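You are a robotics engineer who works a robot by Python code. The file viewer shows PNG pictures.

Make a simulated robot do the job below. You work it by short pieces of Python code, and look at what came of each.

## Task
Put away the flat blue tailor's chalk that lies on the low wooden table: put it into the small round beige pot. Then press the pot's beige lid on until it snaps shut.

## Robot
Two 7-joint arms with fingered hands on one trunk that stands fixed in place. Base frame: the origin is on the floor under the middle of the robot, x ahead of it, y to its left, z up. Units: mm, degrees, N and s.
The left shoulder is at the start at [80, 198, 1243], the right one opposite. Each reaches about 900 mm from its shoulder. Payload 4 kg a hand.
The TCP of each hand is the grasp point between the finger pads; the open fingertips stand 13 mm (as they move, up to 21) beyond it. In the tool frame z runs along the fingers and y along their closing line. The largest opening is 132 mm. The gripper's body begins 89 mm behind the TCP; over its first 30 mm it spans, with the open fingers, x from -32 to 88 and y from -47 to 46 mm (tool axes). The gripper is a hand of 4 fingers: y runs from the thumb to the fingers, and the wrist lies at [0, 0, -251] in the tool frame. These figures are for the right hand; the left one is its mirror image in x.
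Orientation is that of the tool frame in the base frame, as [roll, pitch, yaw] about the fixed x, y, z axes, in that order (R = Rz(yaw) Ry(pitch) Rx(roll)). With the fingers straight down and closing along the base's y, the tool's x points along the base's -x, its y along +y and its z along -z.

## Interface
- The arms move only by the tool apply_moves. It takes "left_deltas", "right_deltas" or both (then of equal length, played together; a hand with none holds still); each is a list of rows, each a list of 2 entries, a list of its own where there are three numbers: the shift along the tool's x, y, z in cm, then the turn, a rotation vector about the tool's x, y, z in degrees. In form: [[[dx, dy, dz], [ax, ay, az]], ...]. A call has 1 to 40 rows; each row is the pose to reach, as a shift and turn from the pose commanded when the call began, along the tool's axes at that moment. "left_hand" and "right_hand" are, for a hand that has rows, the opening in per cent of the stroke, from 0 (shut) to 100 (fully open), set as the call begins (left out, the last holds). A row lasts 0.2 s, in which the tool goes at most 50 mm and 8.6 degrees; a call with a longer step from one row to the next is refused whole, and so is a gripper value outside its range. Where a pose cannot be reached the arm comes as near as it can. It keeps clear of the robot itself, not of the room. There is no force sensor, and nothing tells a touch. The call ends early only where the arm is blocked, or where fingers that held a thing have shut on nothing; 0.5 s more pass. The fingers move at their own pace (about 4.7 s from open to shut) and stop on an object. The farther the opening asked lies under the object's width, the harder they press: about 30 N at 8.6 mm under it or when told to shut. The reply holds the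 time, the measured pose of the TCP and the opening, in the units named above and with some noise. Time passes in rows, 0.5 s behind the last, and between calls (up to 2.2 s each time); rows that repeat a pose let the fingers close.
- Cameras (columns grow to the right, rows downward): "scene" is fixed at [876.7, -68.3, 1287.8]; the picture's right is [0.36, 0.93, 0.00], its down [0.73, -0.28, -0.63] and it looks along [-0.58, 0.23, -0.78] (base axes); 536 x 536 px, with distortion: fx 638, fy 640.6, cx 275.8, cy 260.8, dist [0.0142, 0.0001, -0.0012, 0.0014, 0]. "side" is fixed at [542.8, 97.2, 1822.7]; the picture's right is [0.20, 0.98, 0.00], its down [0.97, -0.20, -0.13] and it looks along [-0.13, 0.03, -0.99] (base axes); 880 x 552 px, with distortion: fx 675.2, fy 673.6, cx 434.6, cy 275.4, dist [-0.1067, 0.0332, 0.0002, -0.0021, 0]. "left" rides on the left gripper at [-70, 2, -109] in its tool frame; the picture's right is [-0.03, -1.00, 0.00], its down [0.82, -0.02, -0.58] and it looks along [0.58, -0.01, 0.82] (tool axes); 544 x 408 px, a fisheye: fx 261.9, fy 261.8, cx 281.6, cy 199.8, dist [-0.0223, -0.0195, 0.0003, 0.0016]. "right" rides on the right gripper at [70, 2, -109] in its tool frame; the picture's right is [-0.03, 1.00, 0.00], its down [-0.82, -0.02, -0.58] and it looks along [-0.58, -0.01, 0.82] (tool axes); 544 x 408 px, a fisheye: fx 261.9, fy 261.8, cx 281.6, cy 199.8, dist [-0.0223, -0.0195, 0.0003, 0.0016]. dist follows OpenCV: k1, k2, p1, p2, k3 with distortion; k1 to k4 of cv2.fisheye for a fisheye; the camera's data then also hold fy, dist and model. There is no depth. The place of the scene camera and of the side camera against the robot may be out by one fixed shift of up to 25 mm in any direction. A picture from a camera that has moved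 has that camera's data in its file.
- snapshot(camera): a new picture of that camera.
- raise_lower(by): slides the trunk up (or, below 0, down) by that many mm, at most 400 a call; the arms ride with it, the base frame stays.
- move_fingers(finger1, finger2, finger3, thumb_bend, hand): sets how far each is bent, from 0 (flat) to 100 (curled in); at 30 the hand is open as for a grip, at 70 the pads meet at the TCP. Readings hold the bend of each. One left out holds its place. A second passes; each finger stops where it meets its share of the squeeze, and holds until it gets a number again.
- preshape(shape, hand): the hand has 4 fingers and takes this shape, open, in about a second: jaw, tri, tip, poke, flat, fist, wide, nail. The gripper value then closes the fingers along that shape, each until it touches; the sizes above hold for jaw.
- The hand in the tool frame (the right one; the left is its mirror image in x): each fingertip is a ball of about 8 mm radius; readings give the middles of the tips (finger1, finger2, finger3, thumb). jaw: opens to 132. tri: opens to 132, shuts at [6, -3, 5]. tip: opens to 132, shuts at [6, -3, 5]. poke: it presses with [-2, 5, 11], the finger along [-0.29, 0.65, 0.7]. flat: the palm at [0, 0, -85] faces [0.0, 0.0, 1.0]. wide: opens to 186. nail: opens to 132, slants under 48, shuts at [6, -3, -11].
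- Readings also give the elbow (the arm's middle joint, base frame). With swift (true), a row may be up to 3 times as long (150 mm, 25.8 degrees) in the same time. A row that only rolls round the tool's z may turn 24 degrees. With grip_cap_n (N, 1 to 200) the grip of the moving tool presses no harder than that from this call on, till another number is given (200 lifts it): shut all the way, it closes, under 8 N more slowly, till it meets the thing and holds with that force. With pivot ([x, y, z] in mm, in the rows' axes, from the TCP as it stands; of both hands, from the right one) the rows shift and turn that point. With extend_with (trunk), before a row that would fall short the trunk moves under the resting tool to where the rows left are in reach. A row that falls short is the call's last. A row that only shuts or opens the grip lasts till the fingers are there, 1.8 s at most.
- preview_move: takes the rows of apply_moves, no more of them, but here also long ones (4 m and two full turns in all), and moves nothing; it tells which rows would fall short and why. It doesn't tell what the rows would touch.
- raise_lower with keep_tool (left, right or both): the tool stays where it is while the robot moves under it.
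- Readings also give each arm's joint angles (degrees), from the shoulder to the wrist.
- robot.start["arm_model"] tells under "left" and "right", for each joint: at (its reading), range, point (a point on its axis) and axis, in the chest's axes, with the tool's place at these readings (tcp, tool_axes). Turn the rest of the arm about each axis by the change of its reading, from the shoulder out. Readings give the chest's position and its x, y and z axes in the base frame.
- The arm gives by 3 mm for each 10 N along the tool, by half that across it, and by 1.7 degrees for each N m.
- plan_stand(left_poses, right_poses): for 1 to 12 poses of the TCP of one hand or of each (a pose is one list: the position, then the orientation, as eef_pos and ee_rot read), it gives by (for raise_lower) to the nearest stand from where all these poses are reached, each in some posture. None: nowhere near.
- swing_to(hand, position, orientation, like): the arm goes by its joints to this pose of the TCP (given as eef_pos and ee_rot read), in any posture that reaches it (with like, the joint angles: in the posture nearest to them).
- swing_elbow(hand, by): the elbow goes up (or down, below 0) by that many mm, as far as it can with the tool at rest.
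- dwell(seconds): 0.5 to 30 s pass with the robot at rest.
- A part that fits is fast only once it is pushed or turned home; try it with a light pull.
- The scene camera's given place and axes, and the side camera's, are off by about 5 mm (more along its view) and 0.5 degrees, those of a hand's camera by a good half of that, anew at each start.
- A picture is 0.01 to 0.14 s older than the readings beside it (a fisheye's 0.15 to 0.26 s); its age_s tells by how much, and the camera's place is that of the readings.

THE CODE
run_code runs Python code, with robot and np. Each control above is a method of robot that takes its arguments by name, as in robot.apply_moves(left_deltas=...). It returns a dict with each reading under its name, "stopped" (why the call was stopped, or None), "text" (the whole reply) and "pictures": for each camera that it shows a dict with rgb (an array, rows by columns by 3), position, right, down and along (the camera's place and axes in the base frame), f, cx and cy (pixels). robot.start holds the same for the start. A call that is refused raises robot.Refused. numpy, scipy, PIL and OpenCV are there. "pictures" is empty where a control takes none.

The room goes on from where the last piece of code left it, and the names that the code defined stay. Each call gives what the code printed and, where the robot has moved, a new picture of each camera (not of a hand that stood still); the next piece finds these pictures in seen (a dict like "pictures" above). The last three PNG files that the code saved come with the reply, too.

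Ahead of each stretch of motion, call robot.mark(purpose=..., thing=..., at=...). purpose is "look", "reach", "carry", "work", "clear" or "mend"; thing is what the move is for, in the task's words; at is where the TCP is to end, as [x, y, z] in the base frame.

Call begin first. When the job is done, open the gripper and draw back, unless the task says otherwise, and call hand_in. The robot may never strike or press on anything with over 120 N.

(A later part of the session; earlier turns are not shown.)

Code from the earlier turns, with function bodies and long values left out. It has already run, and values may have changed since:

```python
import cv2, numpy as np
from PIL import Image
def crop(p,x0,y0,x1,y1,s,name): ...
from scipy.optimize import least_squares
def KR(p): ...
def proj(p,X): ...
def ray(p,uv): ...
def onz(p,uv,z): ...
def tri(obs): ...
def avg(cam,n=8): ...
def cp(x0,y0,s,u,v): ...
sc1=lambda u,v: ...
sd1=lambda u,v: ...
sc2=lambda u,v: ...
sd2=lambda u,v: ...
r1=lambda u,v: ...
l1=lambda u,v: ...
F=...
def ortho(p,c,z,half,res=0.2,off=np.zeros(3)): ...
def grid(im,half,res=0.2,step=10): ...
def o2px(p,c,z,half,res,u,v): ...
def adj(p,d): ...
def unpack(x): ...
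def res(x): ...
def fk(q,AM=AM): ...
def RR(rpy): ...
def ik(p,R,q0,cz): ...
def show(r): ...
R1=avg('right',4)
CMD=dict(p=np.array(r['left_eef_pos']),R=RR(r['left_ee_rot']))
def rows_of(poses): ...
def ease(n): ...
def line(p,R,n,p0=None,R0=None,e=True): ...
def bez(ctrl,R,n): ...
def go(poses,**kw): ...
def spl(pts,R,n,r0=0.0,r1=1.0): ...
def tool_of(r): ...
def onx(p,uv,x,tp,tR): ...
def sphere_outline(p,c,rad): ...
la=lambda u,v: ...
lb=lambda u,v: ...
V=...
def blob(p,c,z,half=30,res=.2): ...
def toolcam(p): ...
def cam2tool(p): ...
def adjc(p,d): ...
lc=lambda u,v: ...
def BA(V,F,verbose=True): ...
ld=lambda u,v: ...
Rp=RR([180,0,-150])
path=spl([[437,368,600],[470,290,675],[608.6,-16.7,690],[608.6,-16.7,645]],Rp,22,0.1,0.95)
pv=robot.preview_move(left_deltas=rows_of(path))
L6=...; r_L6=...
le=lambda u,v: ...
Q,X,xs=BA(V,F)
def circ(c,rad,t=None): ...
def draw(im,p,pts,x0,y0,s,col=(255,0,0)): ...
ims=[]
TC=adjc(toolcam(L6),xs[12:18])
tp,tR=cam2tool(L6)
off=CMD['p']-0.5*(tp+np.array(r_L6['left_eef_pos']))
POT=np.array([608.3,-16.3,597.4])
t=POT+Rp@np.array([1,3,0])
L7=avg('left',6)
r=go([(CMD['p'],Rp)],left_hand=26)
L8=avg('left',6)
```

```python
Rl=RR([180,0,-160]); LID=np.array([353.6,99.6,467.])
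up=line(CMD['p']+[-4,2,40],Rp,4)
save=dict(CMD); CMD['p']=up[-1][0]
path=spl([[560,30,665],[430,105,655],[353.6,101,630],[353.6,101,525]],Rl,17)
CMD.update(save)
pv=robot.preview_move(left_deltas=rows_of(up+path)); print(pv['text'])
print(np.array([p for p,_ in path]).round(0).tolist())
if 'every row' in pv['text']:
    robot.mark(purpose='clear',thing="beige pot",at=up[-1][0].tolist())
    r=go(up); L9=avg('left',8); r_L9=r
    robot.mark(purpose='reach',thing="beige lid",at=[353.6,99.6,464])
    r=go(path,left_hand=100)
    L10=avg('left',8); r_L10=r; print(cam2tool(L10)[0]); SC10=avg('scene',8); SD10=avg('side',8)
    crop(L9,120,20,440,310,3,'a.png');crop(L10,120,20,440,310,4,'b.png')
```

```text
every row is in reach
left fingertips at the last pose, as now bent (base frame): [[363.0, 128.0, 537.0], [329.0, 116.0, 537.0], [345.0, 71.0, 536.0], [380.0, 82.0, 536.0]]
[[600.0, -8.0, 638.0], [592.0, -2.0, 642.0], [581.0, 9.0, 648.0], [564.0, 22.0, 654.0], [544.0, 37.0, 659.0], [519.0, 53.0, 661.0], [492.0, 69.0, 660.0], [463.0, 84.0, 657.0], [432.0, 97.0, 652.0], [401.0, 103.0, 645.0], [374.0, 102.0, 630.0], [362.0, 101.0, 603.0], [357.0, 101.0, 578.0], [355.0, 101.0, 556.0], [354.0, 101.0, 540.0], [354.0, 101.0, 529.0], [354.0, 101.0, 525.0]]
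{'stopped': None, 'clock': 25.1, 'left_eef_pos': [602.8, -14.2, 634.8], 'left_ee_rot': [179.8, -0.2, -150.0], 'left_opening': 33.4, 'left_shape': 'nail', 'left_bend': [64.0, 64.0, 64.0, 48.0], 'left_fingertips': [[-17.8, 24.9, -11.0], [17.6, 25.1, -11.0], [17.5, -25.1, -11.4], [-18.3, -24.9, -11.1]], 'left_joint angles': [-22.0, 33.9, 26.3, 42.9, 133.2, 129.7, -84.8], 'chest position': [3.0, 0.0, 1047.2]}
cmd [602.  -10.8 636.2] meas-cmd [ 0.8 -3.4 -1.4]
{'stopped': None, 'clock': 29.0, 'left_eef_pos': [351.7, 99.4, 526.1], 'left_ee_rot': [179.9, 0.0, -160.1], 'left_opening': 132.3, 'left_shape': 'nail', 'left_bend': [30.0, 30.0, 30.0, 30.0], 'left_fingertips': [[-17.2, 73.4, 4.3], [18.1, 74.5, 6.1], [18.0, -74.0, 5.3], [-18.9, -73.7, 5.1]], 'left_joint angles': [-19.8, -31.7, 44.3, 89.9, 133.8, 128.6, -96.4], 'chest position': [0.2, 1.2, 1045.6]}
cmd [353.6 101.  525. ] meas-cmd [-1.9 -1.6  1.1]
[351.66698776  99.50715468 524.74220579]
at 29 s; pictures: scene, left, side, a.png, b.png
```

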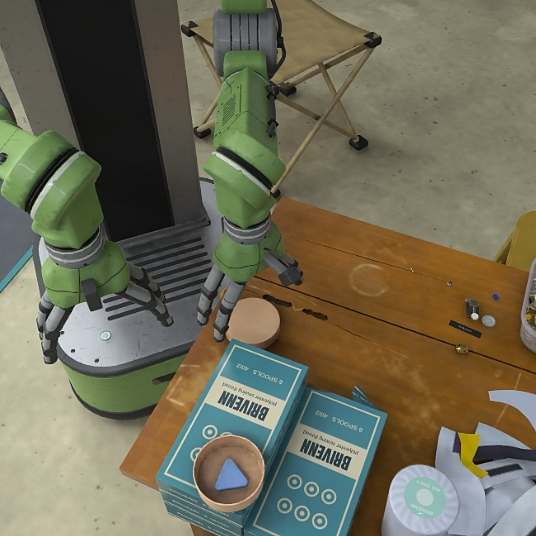

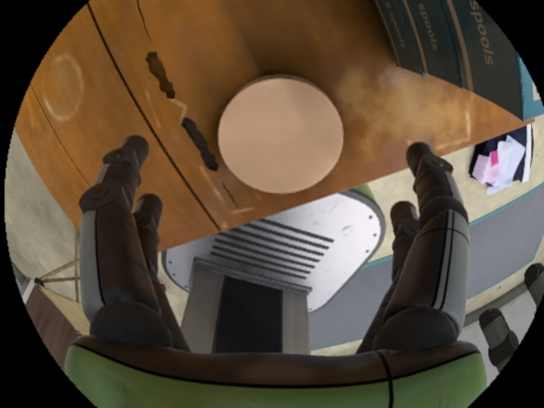

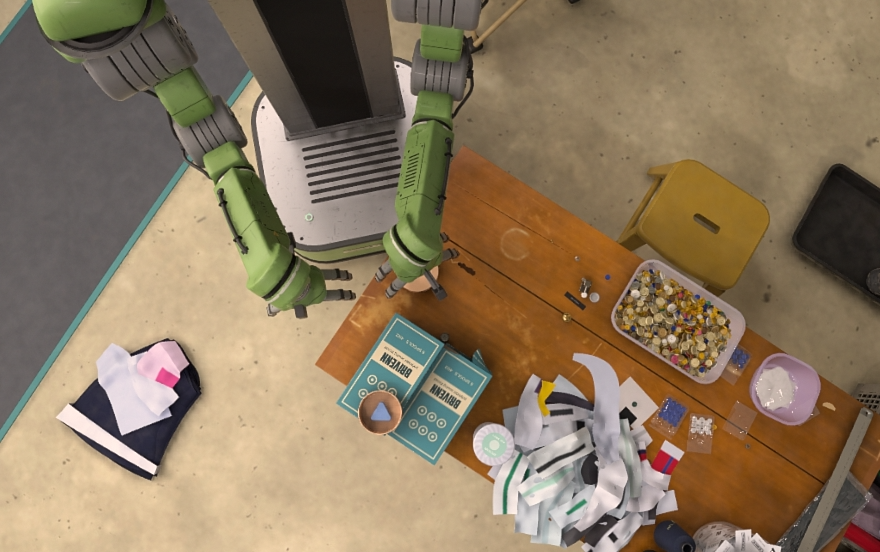

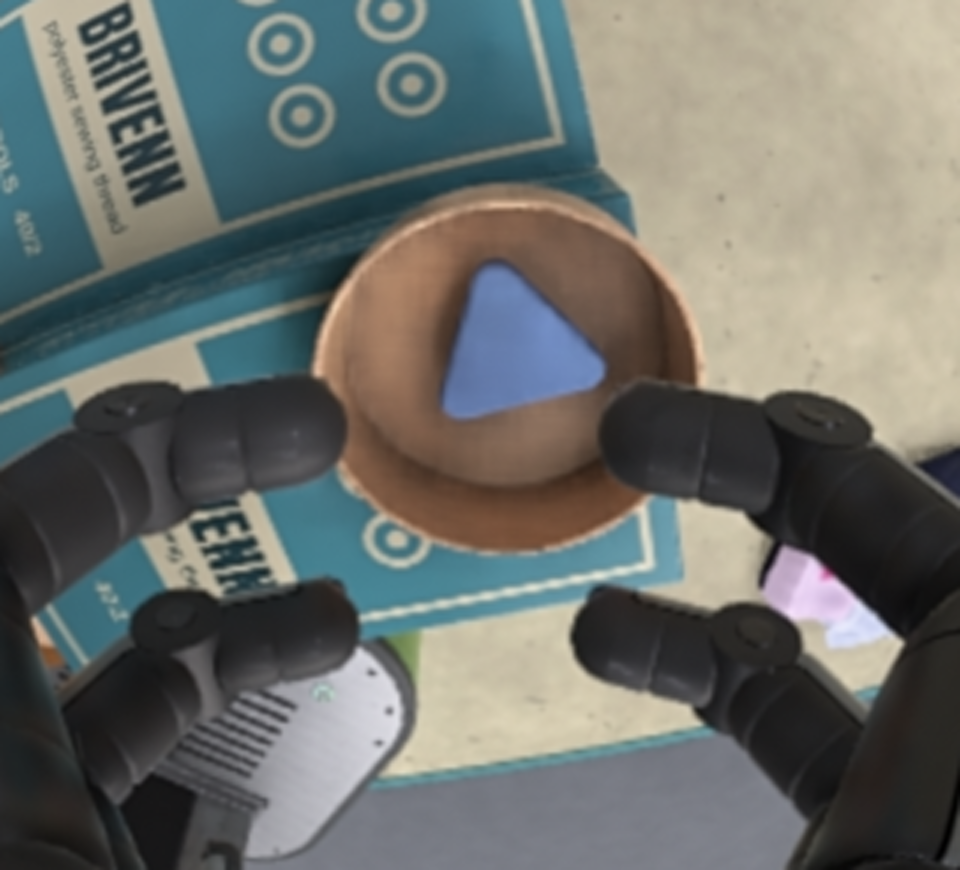

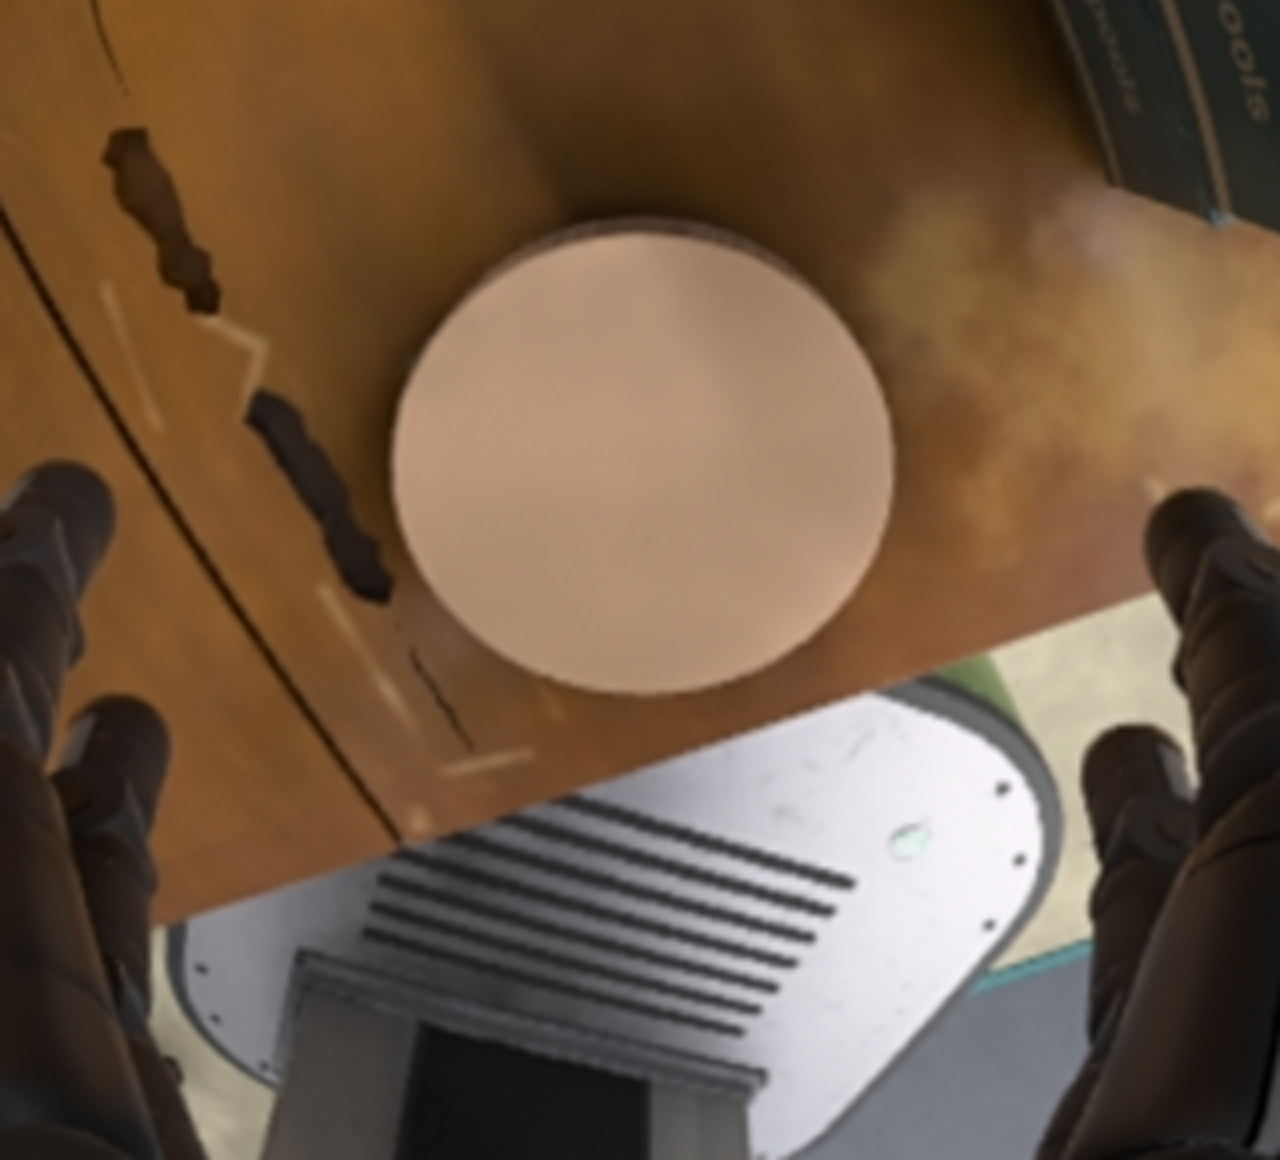

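```python
from scipy.ndimage import map_coordinates, gaussian_filter1d
lf=lambda u,v:cp(120,20,3,u,v)
V['L8']=('left',L8);V['L9']=('left',L9);V['L10']=('left',L10)
F['c1']['L8']=ld(335,108);F['c2']['L8']=ld(509,56)
F['c1']['L9']=lf(302,116);F['c2']['L9']=lf(411,85);F['c3']['L9']=lf(280,45);F['c4']['L9']=lf(391,11);F['c5']['L9']=lf(397,539)
F['mark1']['L10']=le(320,499);F['mark2']['L10']=le(163,220)
Q,X,xs=BA(V,F)
def edges(p,c,rad,w=3,mode='grad',ang=None,sgn=0):
    t=np.linspace(0,2*np.pi,120,endpoint=False) if ang is None else np.radians(ang); rs=np.arange(rad-w,rad+w,.05)
    pts=np.stack([c[0]+np.outer(np.cos(t),rs),c[1]+np.outer(np.sin(t),rs),np.full((len(t),len(rs)),c[2])],-1)
    uv=proj(p,pts.reshape(-1,3)); g=p['rgb'].astype(float).mean(2)
    I=map_coordinates(g,[uv[:,1],uv[:,0]],order=3).reshape(len(t),-1)
    if mode=='grad':
        G=gaussian_filter1d(I,3,axis=1,order=1,mode='nearest'); G=np.abs(G) if sgn==0 else sgn*G
    else: G=I
    k=G.argmax(1); ok=(k>3)&(k<len(rs)-4)
    return pts[np.arange(len(t)),k][ok]
def fitc(pts,c,rad,fix=False):
    s=least_squares(lambda x:np.hypot(pts[:,0]-x[0],pts[:,1]-x[1])-(rad if fix else x[2]),[c[0],c[1],rad],loss='cauchy',f_scale=.2)
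    return s.x.round(2),int((abs(s.fun)<.4).sum())
for v in ['L10','L1','side','scene']:
    print('lid',v,fitc(edges(Q[v],X['lid'],42.5,sgn=-1),X['lid'],42.5))
qs=dict(Q['scene']);qs['rgb']=SC10['rgb'];Q['SC10']=qs
for v in ['L6','L8','L9','side','scene','SC10']:
    print('pot',v,fitc(edges(Q[v],X['pot'],38,w=2,mode='peak'),X['pot'],38))
ims=[]
for v in ['L8','L9']:
    im=grid(ortho(Q[v],X['pot'],X['pot'][2],52,.125),52,.125)
    for t in np.linspace(0,6.283,60): cv2.circle(im,(int((52+39*np.cos(t))*8),int((52+39*np.sin(t))*8)),1,(255,0,0),-1)
    ims.append(im)
Image.fromarray(np.hstack(ims)).save('a.png')
crop(R1,410,50,510,150,10,'b.png')
```

```text
cost 33.60500840807515 142 left [ 2.16  0.24  3.05  0.02  0.38 -0.13] scene [-0.43 -1.13  4.7   0.08  0.24  0.31] side [ 0.22  1.67 -1.08 -0.29 -0.1   0.15] shift [-3.4  2.3 -5.3]
chalk [442.  365.  453.1] [0.5 0.6 1. ]
bluebtn [443.2 480.  449.4] [0.7 0.9 1.5]
stud [392.3 427.2 448.1] [0.6 0.6 1.2]
label [477.1 402.4 448.8] [0.6 0.6 1.2]
lid [353.1  99.3 466.9] [0.7 0.6 1.3]
pot [608.  -16.7 598.2] [0.7 0.6 1.4]
mark1 [321.  153.6 447.4] [0.6 0.6 1.1]
mark2 [367.1 198.9 447.4] [0.5 0.6 1.1]
boxA [447.3  45.  571.9] [0.7 0.6 1.2]
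boxB [511.7 110.2 571.1] [0.6 0.6 1.2]
boxC [577.3 -84.  572.1] [0.7 0.7 1.4]
labA [454.5 391.2 448.4] [0.5 0.6 1.1]
labB [461.2 382.9 448.8] [0.5 0.6 1.1]
brass [506.8 377.1 450.9] [0.6 0.6 1. ]
labC [500.  414.  448.4] [0.6 0.6 1.1]
c1 [624.8  54.8 528.6] [0.7 0.6 1.9]
c2 [645.9  33.5 529. ] [0.6 0.6 1.9]
c3 [640.1  70.1 528.1] [0.6 0.6 1.4]
c4 [661.3  48.7 529.3] [0.6 0.6 1.8]
c5 [548.5 -21.8 572.8] [0.7 0.6 1.1]
lid L10 (array([353.16,  98.3 ,  42.89]), 117)
lid L1 (array([352.87,  98.51,  42.71]), 115)
lid side (array([353.42,  98.93,  42.55]), 105)
lid scene (array([353.09,  99.12,  42.2 ]), 87)
pot L6 (array([608.33, -17.68,  38.36]), 65)
pot L8 (array([608.26, -17.91,  38.74]), 39)
pot L9 (array([608.16, -18.66,  38.98]), 57)
pot side (array([608.08, -18.01,  38.19]), 80)
pot scene (array([607.6 , -17.55,  38.17]), 114)
pot SC10 (array([608.19, -17.64,  38.17]), 116)
at 29 s; pictures: a.png, b.png
```

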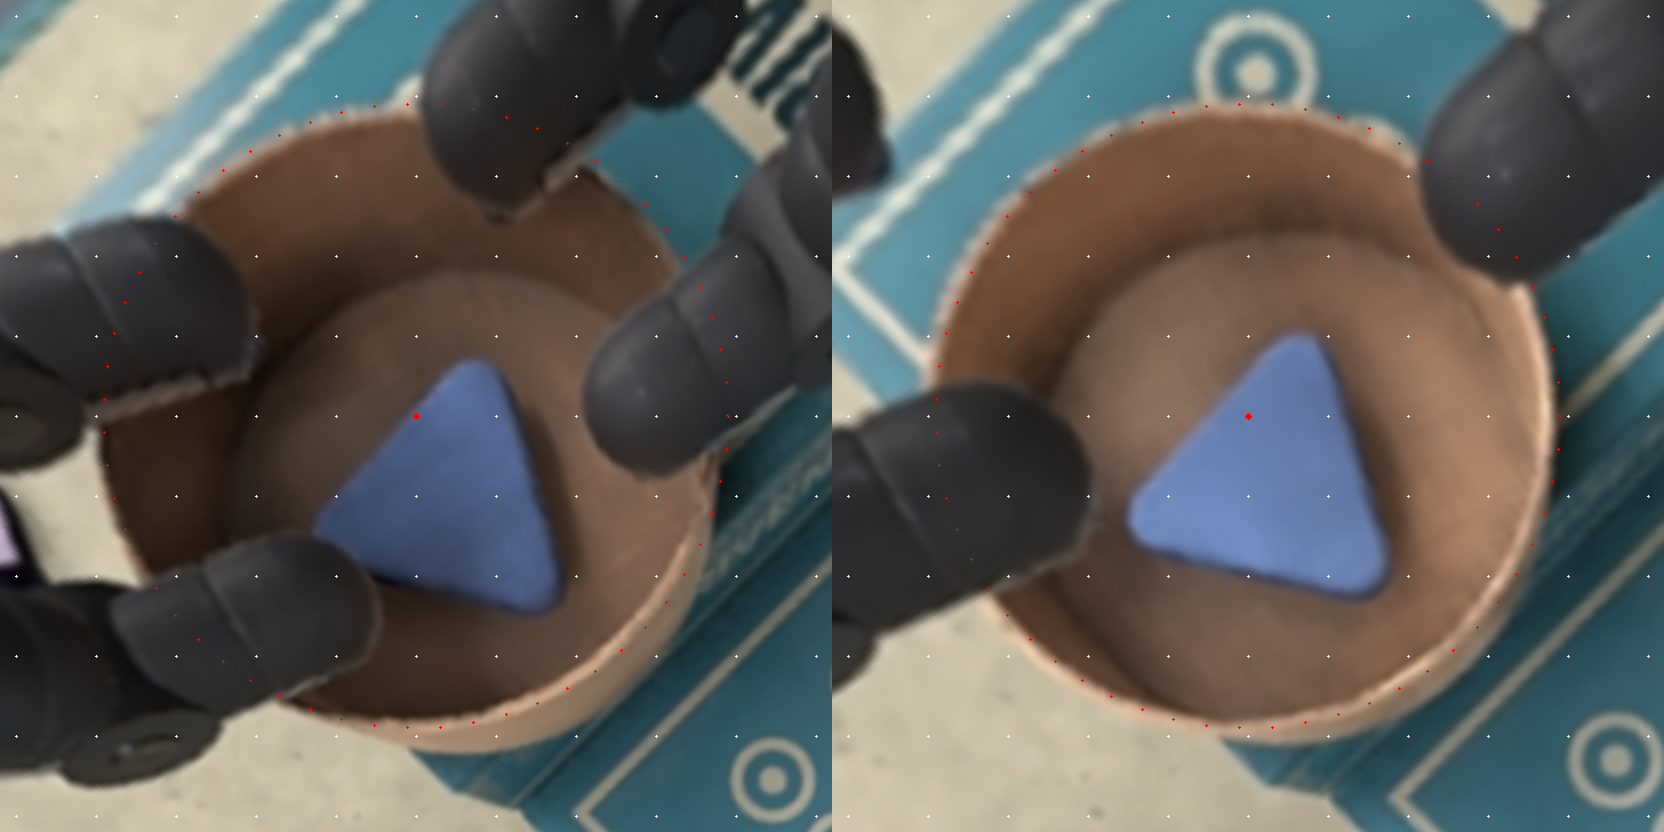

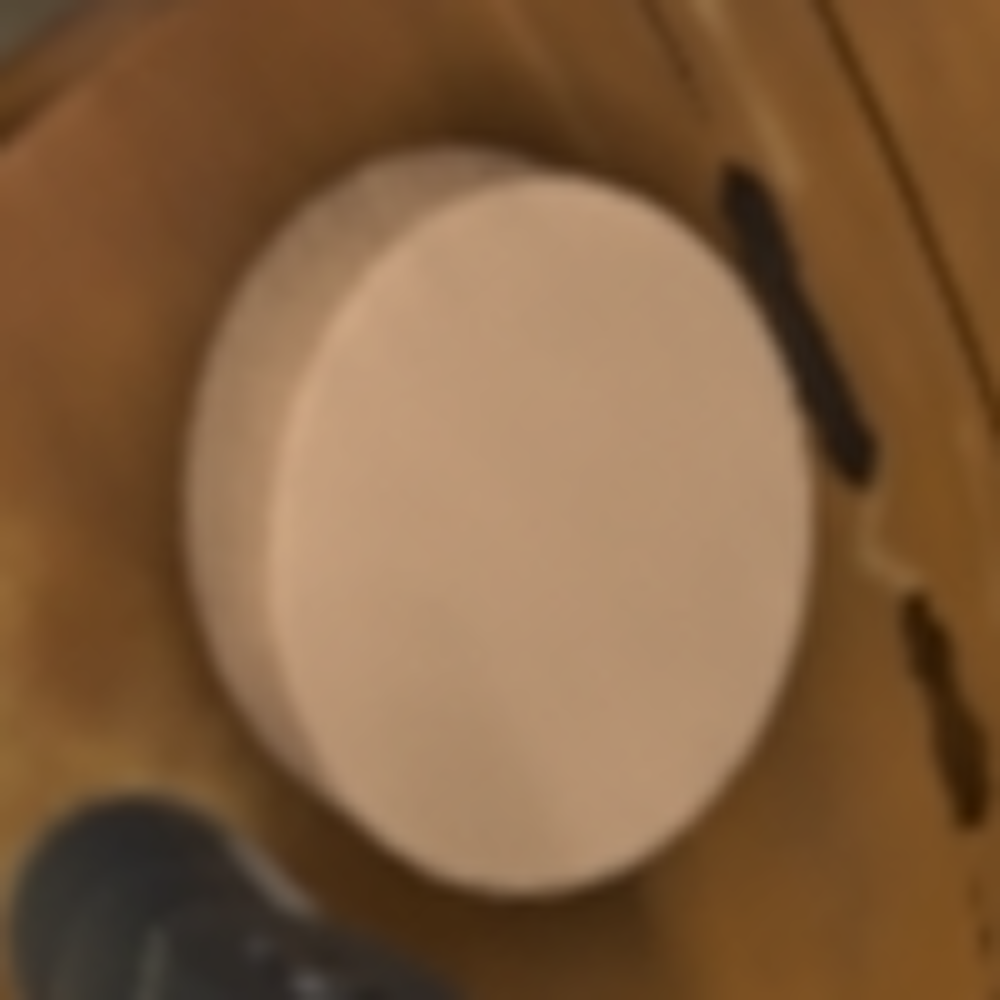

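```python
LID=np.array([353.1,98.4,467.2]); POT=np.array([608.2,-18.0,598.4])
robot.mark(purpose='reach',thing="beige lid",at=[353.1,98.4,471])
r=robot.preshape(shape='jaw',hand='left'); show(r)
CMD['p']=cam2tool(L10)[0]+[0,0,.4]
r=go(line([LID[0],LID[1],472],Rl,7),left_hand=72)
L11=avg('left',6); r_L11=r; print(cam2tool(L11)[0])
TC=adjc(toolcam(L11),xs[12:18])
def tcam(p):
    q=adjc(toolcam(p),xs[12:18]); return q
def lid_in_tool(p,z0,c0=(0,0),rad=42.75):
    q=tcam(p); c=np.array([c0[0],c0[1],z0],float)
    for it in range(4):
        f,n=fitc(edges(q,c,rad,w=4 if it==0 else 2,sgn=0),c,rad)
        c=q['position']+(np.array([f[0],f[1],c[2]])-q['position'])*rad/f[2]
    return c.round(2),n
print(lid_in_tool(L11,5))
crop(L11,120,40,440,330,3,'a.png')
```

```text
{'stopped': None, 'clock': 29.9, 'left_eef_pos': [351.9, 99.4, 526.4], 'left_ee_rot': [179.9, 0.0, -160.1], 'left_opening': 132.3, 'left_shape': 'jaw', 'left_bend': [30.0, 30.0, 30.0, 30.0], 'left_fingertips': [[-17.2, 73.4, 4.3], [18.1, 74.5, 6.1], [18.0, -74.0, 5.3], [-18.9, -73.7, 5.1]], 'left_joint angles': [-19.8, -31.7, 44.3, 90.0, 133.8, 128.6, -96.4], 'chest position': [0.3, 1.1, 1045.6]}
{'stopped': None, 'clock': 31.5, 'left_eef_pos': [353.6, 99.1, 473.8], 'left_ee_rot': [179.8, 0.0, -160.1], 'left_opening': 95.4, 'left_shape': 'jaw', 'left_bend': [41.0, 41.0, 42.0, 41.0], 'left_fingertips': [[-18.2, 54.9, 6.3], [17.8, 54.4, 5.4], [18.1, -55.0, 5.0], [-18.4, -55.8, 5.2]], 'left_joint angles': [-19.9, -27.1, 35.8, 85.9, 141.0, 116.3, -89.0], 'chest position': [0.3, 1.1, 1045.6]}
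cmd [353.1  98.4 472. ] meas-cmd [0.5 0.7 1.8]
[355.13694364  98.43314443 471.79423816]
(array([1.68, 0.62, 5.74]), 119)
at 32 s; pictures: scene, left, side, a.png
```

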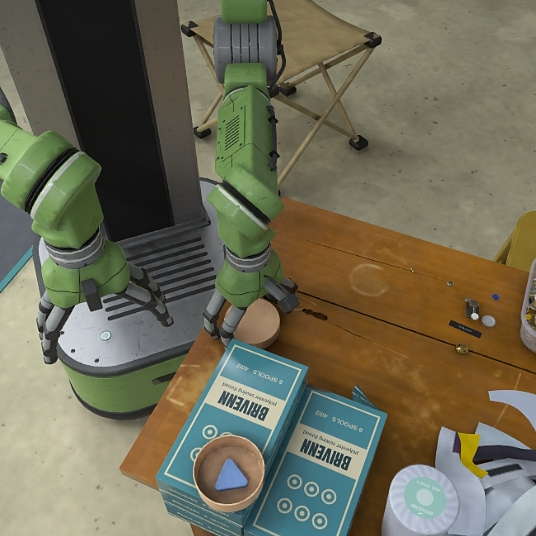

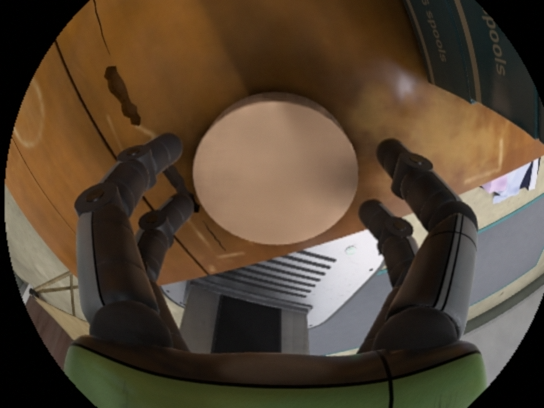

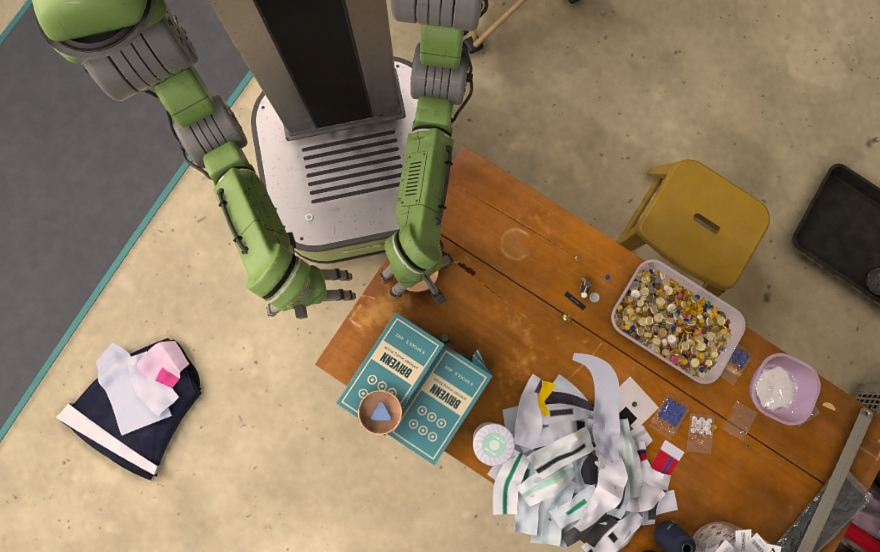

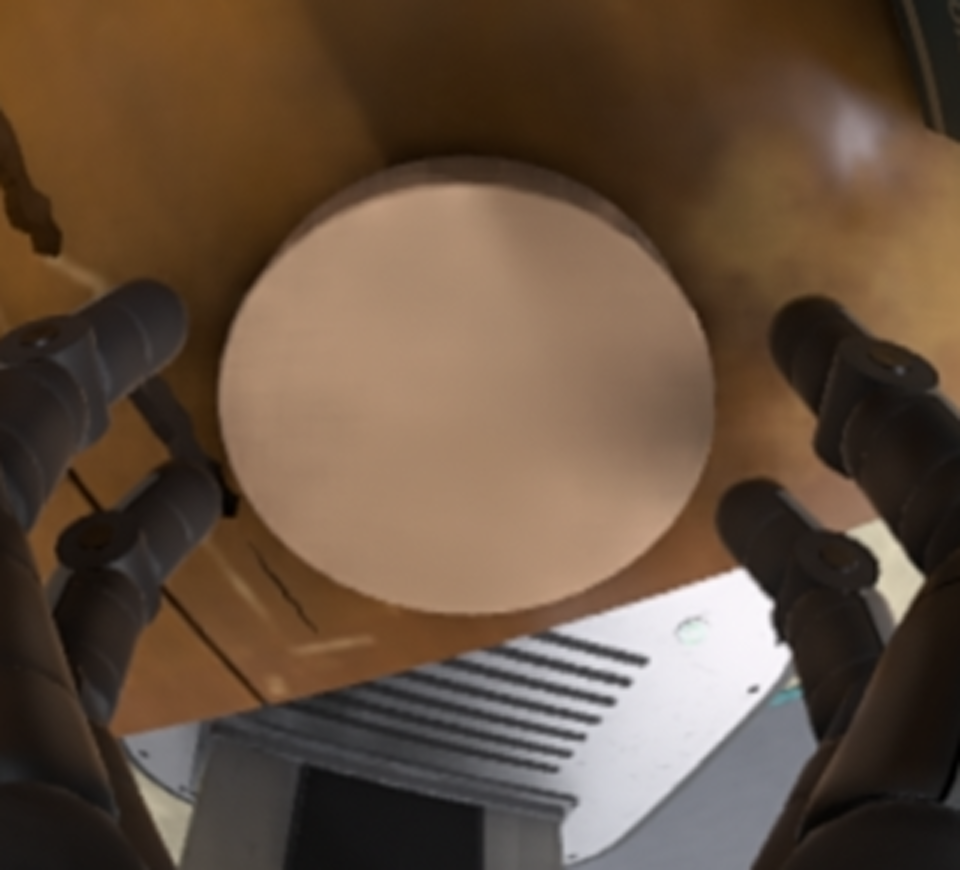

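```python
t=CMD['p']+Rl@np.array([1.4,0.7,9.0])
robot.mark(purpose='reach',thing="beige lid",at=t.tolist())
r=go(line(t,Rl,3))
r=go([(t,Rl)]*2,left_hand=0,grip_cap_n=25)
L12=avg('left',6); print(cam2tool(L12)[0],lid_in_tool(L12,-3))
crop(L12,120,40,440,330,3,'a.png')
```

```text
{'stopped': None, 'clock': 32.5, 'left_eef_pos': [353.8, 98.3, 463.3], 'left_ee_rot': [179.9, 0.0, -160.1], 'left_opening': 95.4, 'left_shape': 'jaw', 'left_bend': [41.0, 41.0, 42.0, 41.0], 'left_fingertips': [[-18.6, 55.7, 6.2], [17.8, 54.4, 5.4], [18.1, -55.0, 5.0], [-18.4, -55.8, 5.2]], 'left_joint angles': [-19.8, -26.5, 34.6, 85.3, 142.1, 114.3, -88.0], 'chest position': [0.1, 1.1, 1045.6]}
cmd [351.5  98.6 463. ] meas-cmd [ 2.3 -0.3  0.3]
{'stopped': None, 'clock': 35.2, 'left_eef_pos': [353.6, 98.4, 463.5], 'left_ee_rot': [179.7, -0.1, -160.1], 'left_opening': 66.0, 'left_shape': 'jaw', 'left_bend': [47.0, 47.0, 51.0, 51.0], 'left_fingertips': [[-18.2, 44.8, 4.9], [18.0, 46.3, 5.3], [18.4, -39.2, 4.9], [-19.3, -38.4, 5.0]], 'left_joint angles': [-19.9, -26.5, 34.7, 85.1, 141.9, 114.6, -88.2], 'chest position': [0.1, 1.1, 1045.6]}
cmd [351.5  98.6 463. ] meas-cmd [ 2.1 -0.2  0.5]
[353.03513562  99.76310517 464.29911637] (array([ 1.24,  3.44, -5.21]), 108)
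at 35 s; pictures: scene, left, side, a.png
```

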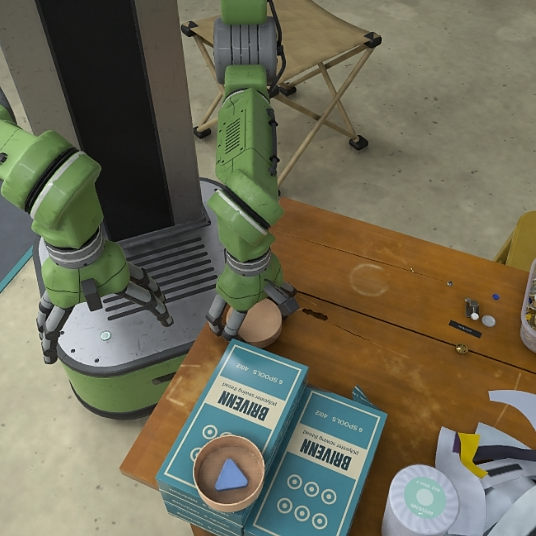

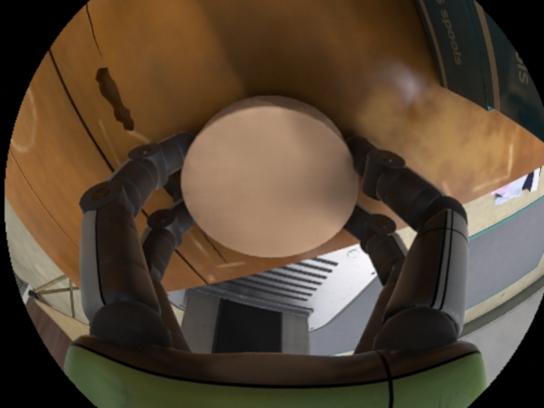

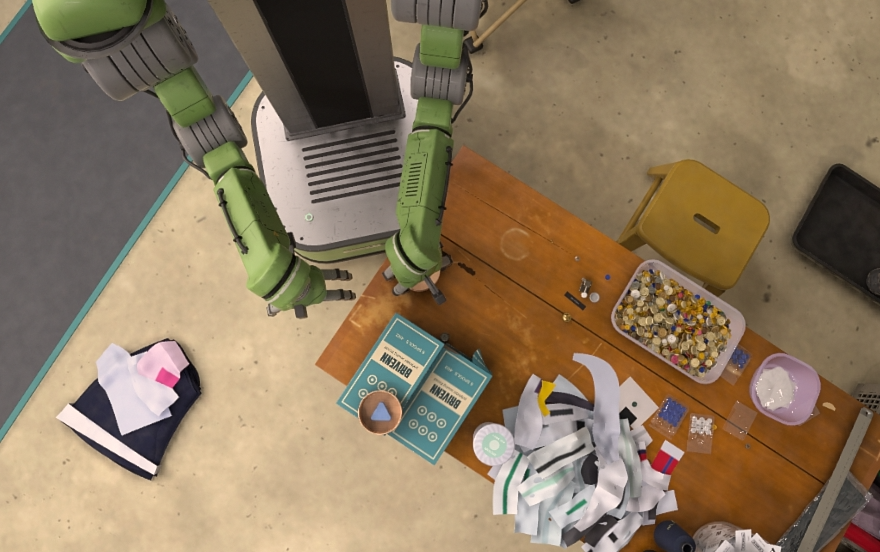

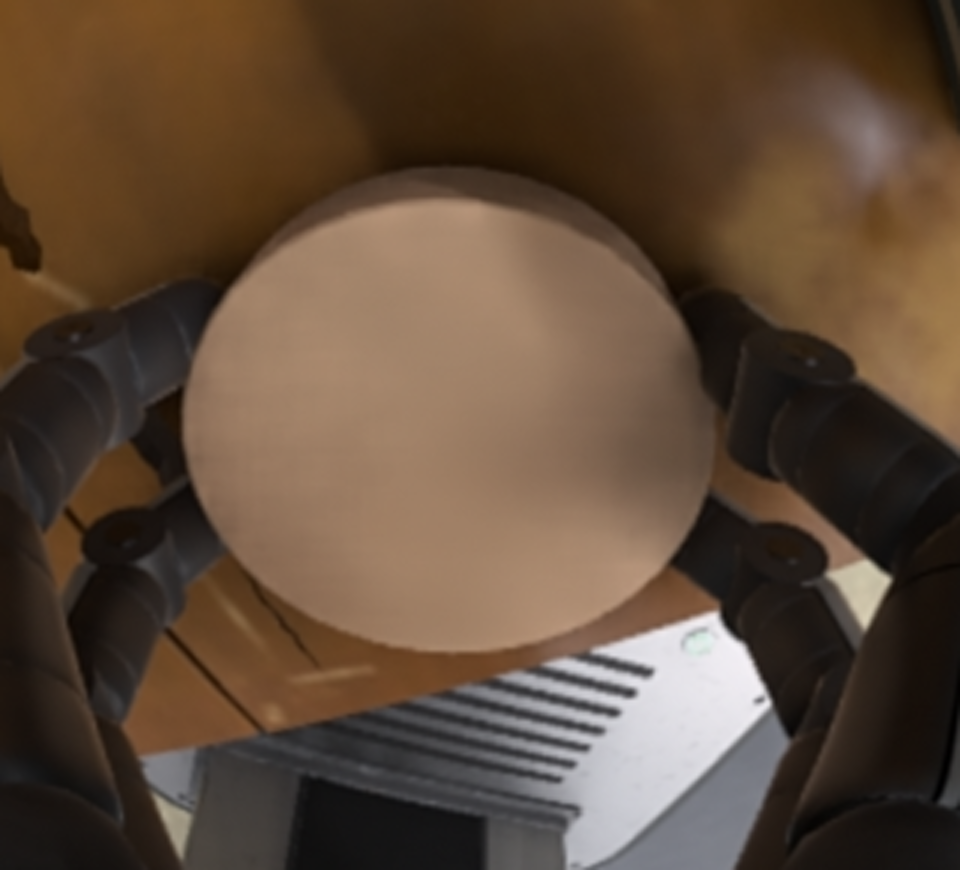

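```python
t=POT-Rp@np.array([1.2,3.4,0]); t[2]=625
offs=np.array([-1.4,-0.3,-0.6])+np.array([-0.5,0.3,1.2])*0
robot.mark(purpose='carry',thing="beige lid",at=t.tolist())
path=spl([[351,101,590],[375,108,665],[480,85,672],[t[0]-1,t[1],672],t+[-1,0,0]],Rp,22,0.35,0.95)
pv=robot.preview_move(left_deltas=rows_of(path)); print(pv['text'])
print(np.array([p for p,_ in path]).round(0).tolist())
if 'every row' in pv['text']:
    r=go(path)
    L13=avg('left',10); r_L13=r; print(cam2tool(L13)[0],lid_in_tool(L13,-5,(1,3.4))); SC13=avg('scene',8); SD13=avg('side',6)
    crop(L13,120,20,440,310,4,'a.png'); crop(SC13,150,396,310,536,7,'b.png')
```

```text
every row is in reach
left fingertips at the last pose, as now bent (base frame): [[605.0, 27.0, 619.0], [574.0, 10.0, 619.0], [616.0, -64.0, 619.0], [648.0, -45.0, 619.0]]
[[352.0, 99.0, 466.0], [352.0, 99.0, 474.0], [352.0, 99.0, 488.0], [352.0, 99.0, 506.0], [352.0, 100.0, 527.0], [353.0, 101.0, 553.0], [355.0, 102.0, 580.0], [359.0, 103.0, 610.0], [369.0, 105.0, 640.0], [393.0, 103.0, 661.0], [425.0, 97.0, 668.0], [457.0, 87.0, 670.0], [486.0, 73.0, 671.0], [513.0, 56.0, 672.0], [537.0, 38.0, 672.0], [559.0, 21.0, 671.0], [578.0, 5.0, 668.0], [594.0, -7.0, 660.0], [604.0, -16.0, 648.0], [609.0, -19.0, 636.0], [610.0, -20.0, 628.0], [610.0, -20.0, 625.0]]
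{'stopped': None, 'clock': 40.0, 'left_eef_pos': [612.6, -21.1, 623.1], 'left_ee_rot': [179.7, -0.4, -150.1], 'left_opening': 66.0, 'left_shape': 'jaw', 'left_bend': [47.0, 47.0, 51.0, 51.0], 'left_fingertips': [[-18.2, 44.8, 4.9], [18.0, 46.3, 5.3], [18.4, -39.2, 4.9], [-19.3, -38.4, 5.0]], 'left_joint angles': [-22.3, 37.5, 25.7, 35.1, 137.8, 122.2, -80.0], 'chest position': [3.0, -0.2, 1044.8]}
cmd [609.9 -20.3 625. ] meas-cmd [ 2.7 -0.8 -1.9]
[611.53962599 -21.08294831 623.33434183] (array([ 1.34,  3.34, -5.21]), 68)
at 40 s; pictures: scene, left, side, a.png, b.png
```

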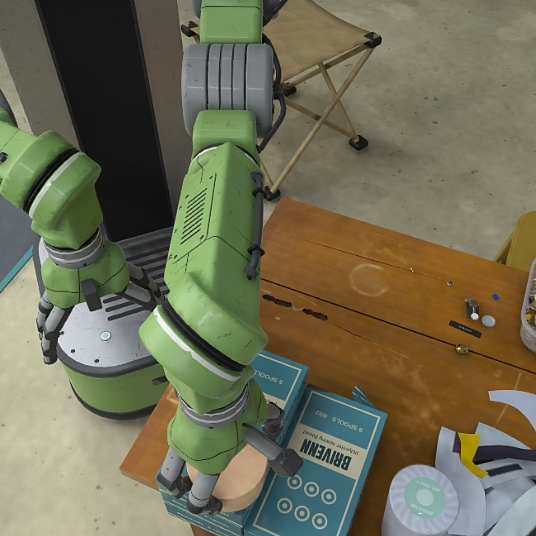

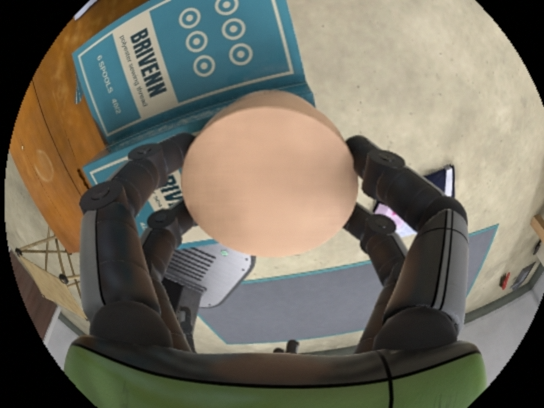

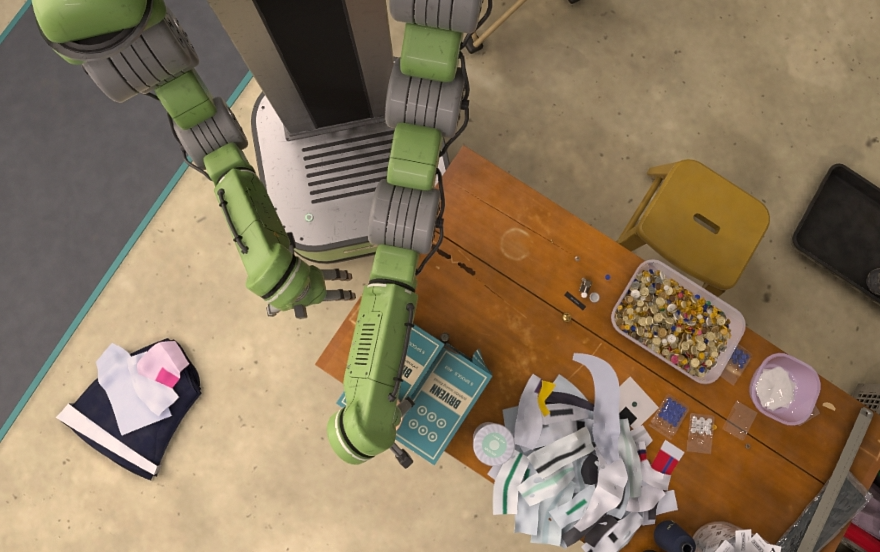

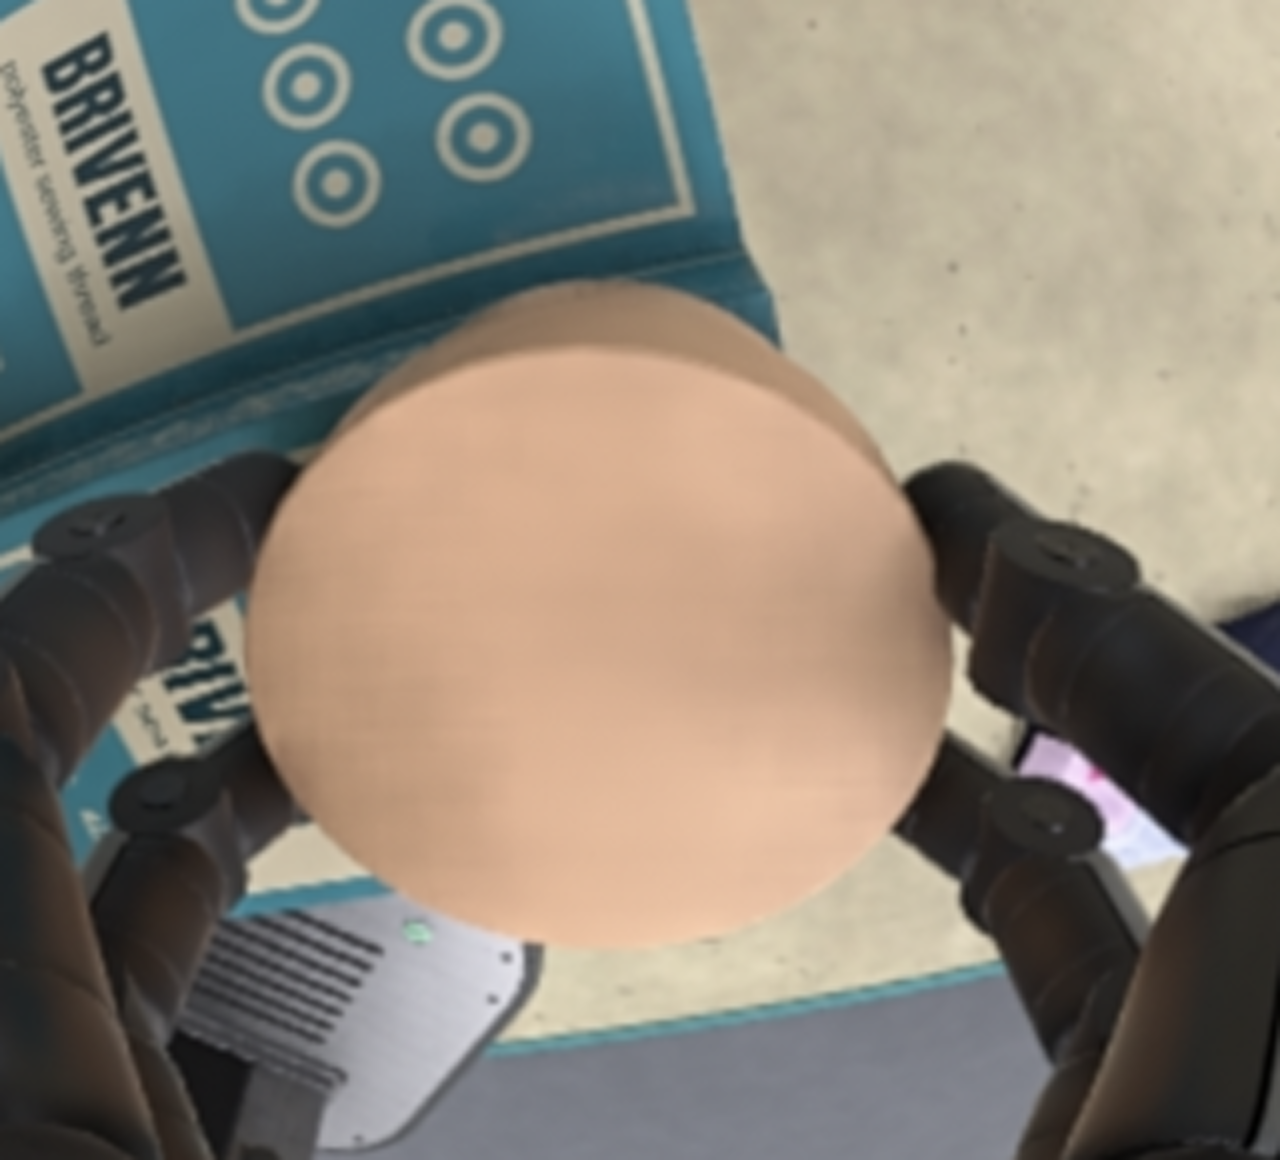

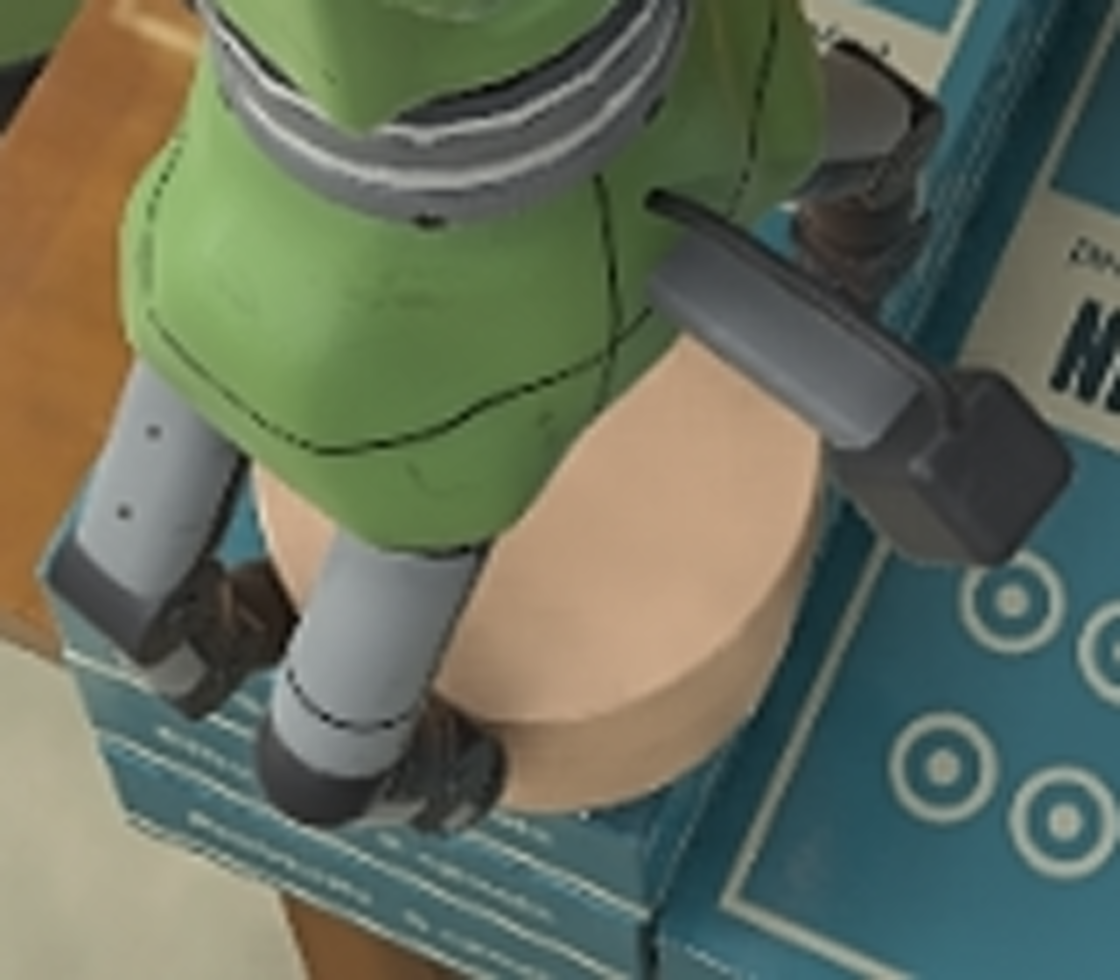

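```python
V['L13']=('left',L13)
F['c1']['L13']=le(337,184);F['c2']['L13']=le(483,137);F['c3']['L13']=le(306,86);F['c4']['L13']=le(453,36)
xs_old=xs.copy()
Q,X,xs=BA(V,F,False); print(xs[12:18].round(2))
def withrgb(q,p): q=dict(q);q['rgb']=p['rgb'];return q
Q['SC10']=withrgb(Q['scene'],SC10);Q['SC13']=withrgb(Q['scene'],SC13)
for v in ['L6','L8','L9','SC10']:
    print('pot',v,fitc(edges(Q[v],POT,38.3,w=2,mode='peak'),POT,38))
def fit3(q,uv,c0,rad,tilt=True):
    d=ray(q,uv);o=q['position']
    def f(x):
        n=np.array([x[3],x[4],1.]) if tilt else np.array([0,0,1.]); s=((x[:3]-o)@n)/(d@n)
        return np.linalg.norm(o+d*s[:,None]-x[:3],axis=1)-rad
    s=least_squares(f,np.r_[c0,0,0],loss='cauchy',f_scale=.15,x_scale=[1,1,1,.02,.02])
    return s.x[:3].round(2),np.degrees(s.x[3:]).round(2),int((abs(s.fun)<.3).sum())
for nm,p,c in [('L11',L11,[1.7,.6,5.7]),('L12',L12,[1.3,3.4,-5.2]),('L13',L13,[1.3,3.4,-5.2])]:
    q=tcam(p);uv=proj(q,edges(q,c,42.75,w=1.5)); print(nm,fit3(q,uv,c,42.75))
q=tcam(L12);uv12=proj(q,edges(q,[1.3,3.4,-5.2],42.75,w=1.5))
c,_,n=fit3(Q['L13'],uv12,[608,-18,628],42.75,False); print('lid world',c,n, fit3(Q['L13'],uv12,[608,-18,628],42.75))
print('scene',fitc(edges(Q['SC13'],c,42.5,w=3,sgn=-1),c,42.5))
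im=cv2.resize(L13['rgb'][70:200,170:370],None,fx=6,fy=6,interpolation=cv2.INTER_CUBIC)
draw(im,Q['L13'],circ(c,42.75),170,70,6);draw(im,Q['L13'],circ(c-[0,0,19.6],42.75),170,70,6,(255,255,0));draw(im,Q['L13'],circ([POT[0],POT[1],572.6],39.2),170,70,6,(0,255,0))
Image.fromarray(im).save('a.png')
im=cv2.resize(SC13['rgb'][430:525,175:285],None,fx=10,fy=10,interpolation=cv2.INTER_CUBIC)
draw(im,Q['SC13'],circ(c,42.75),175,430,10);draw(im,Q['SC13'],circ(c-[0,0,19.6],42.75),175,430,10,(255,255,0));draw(im,Q['SC13'],circ([POT[0],POT[1],572.6],39.2),175,430,10,(0,255,0))
Image.fromarray(im).save('b.png')
```

```text
[ 2.18  0.24  3.03  0.02  0.38 -0.13]
pot L6 (array([608.33, -17.96,  38.52]), 65)
pot L8 (array([608.74, -18.55,  38.69]), 41)
pot L9 (array([608.35, -18.71,  38.93]), 82)
pot SC10 (array([608.39, -17.79,  38.16]), 112)
L11 (array([1.63, 0.69, 5.58]), array([-0.28, -0.3 ]), 117)
L12 (array([ 1.16,  3.78, -5.46]), array([-0.32, -0.93]), 104)
L13 (array([ 1.49,  3.69, -5.48]), array([-0.92, -0.87]), 83)
lid world [608.57 -18.32 628.87] 106 (array([608.48, -18.08, 628.97]), array([-0.43,  0.5 ]), 104)
scene (array([608.03, -18.06,  42.65]), 50)
at 40 s; pictures: a.png, b.png
```

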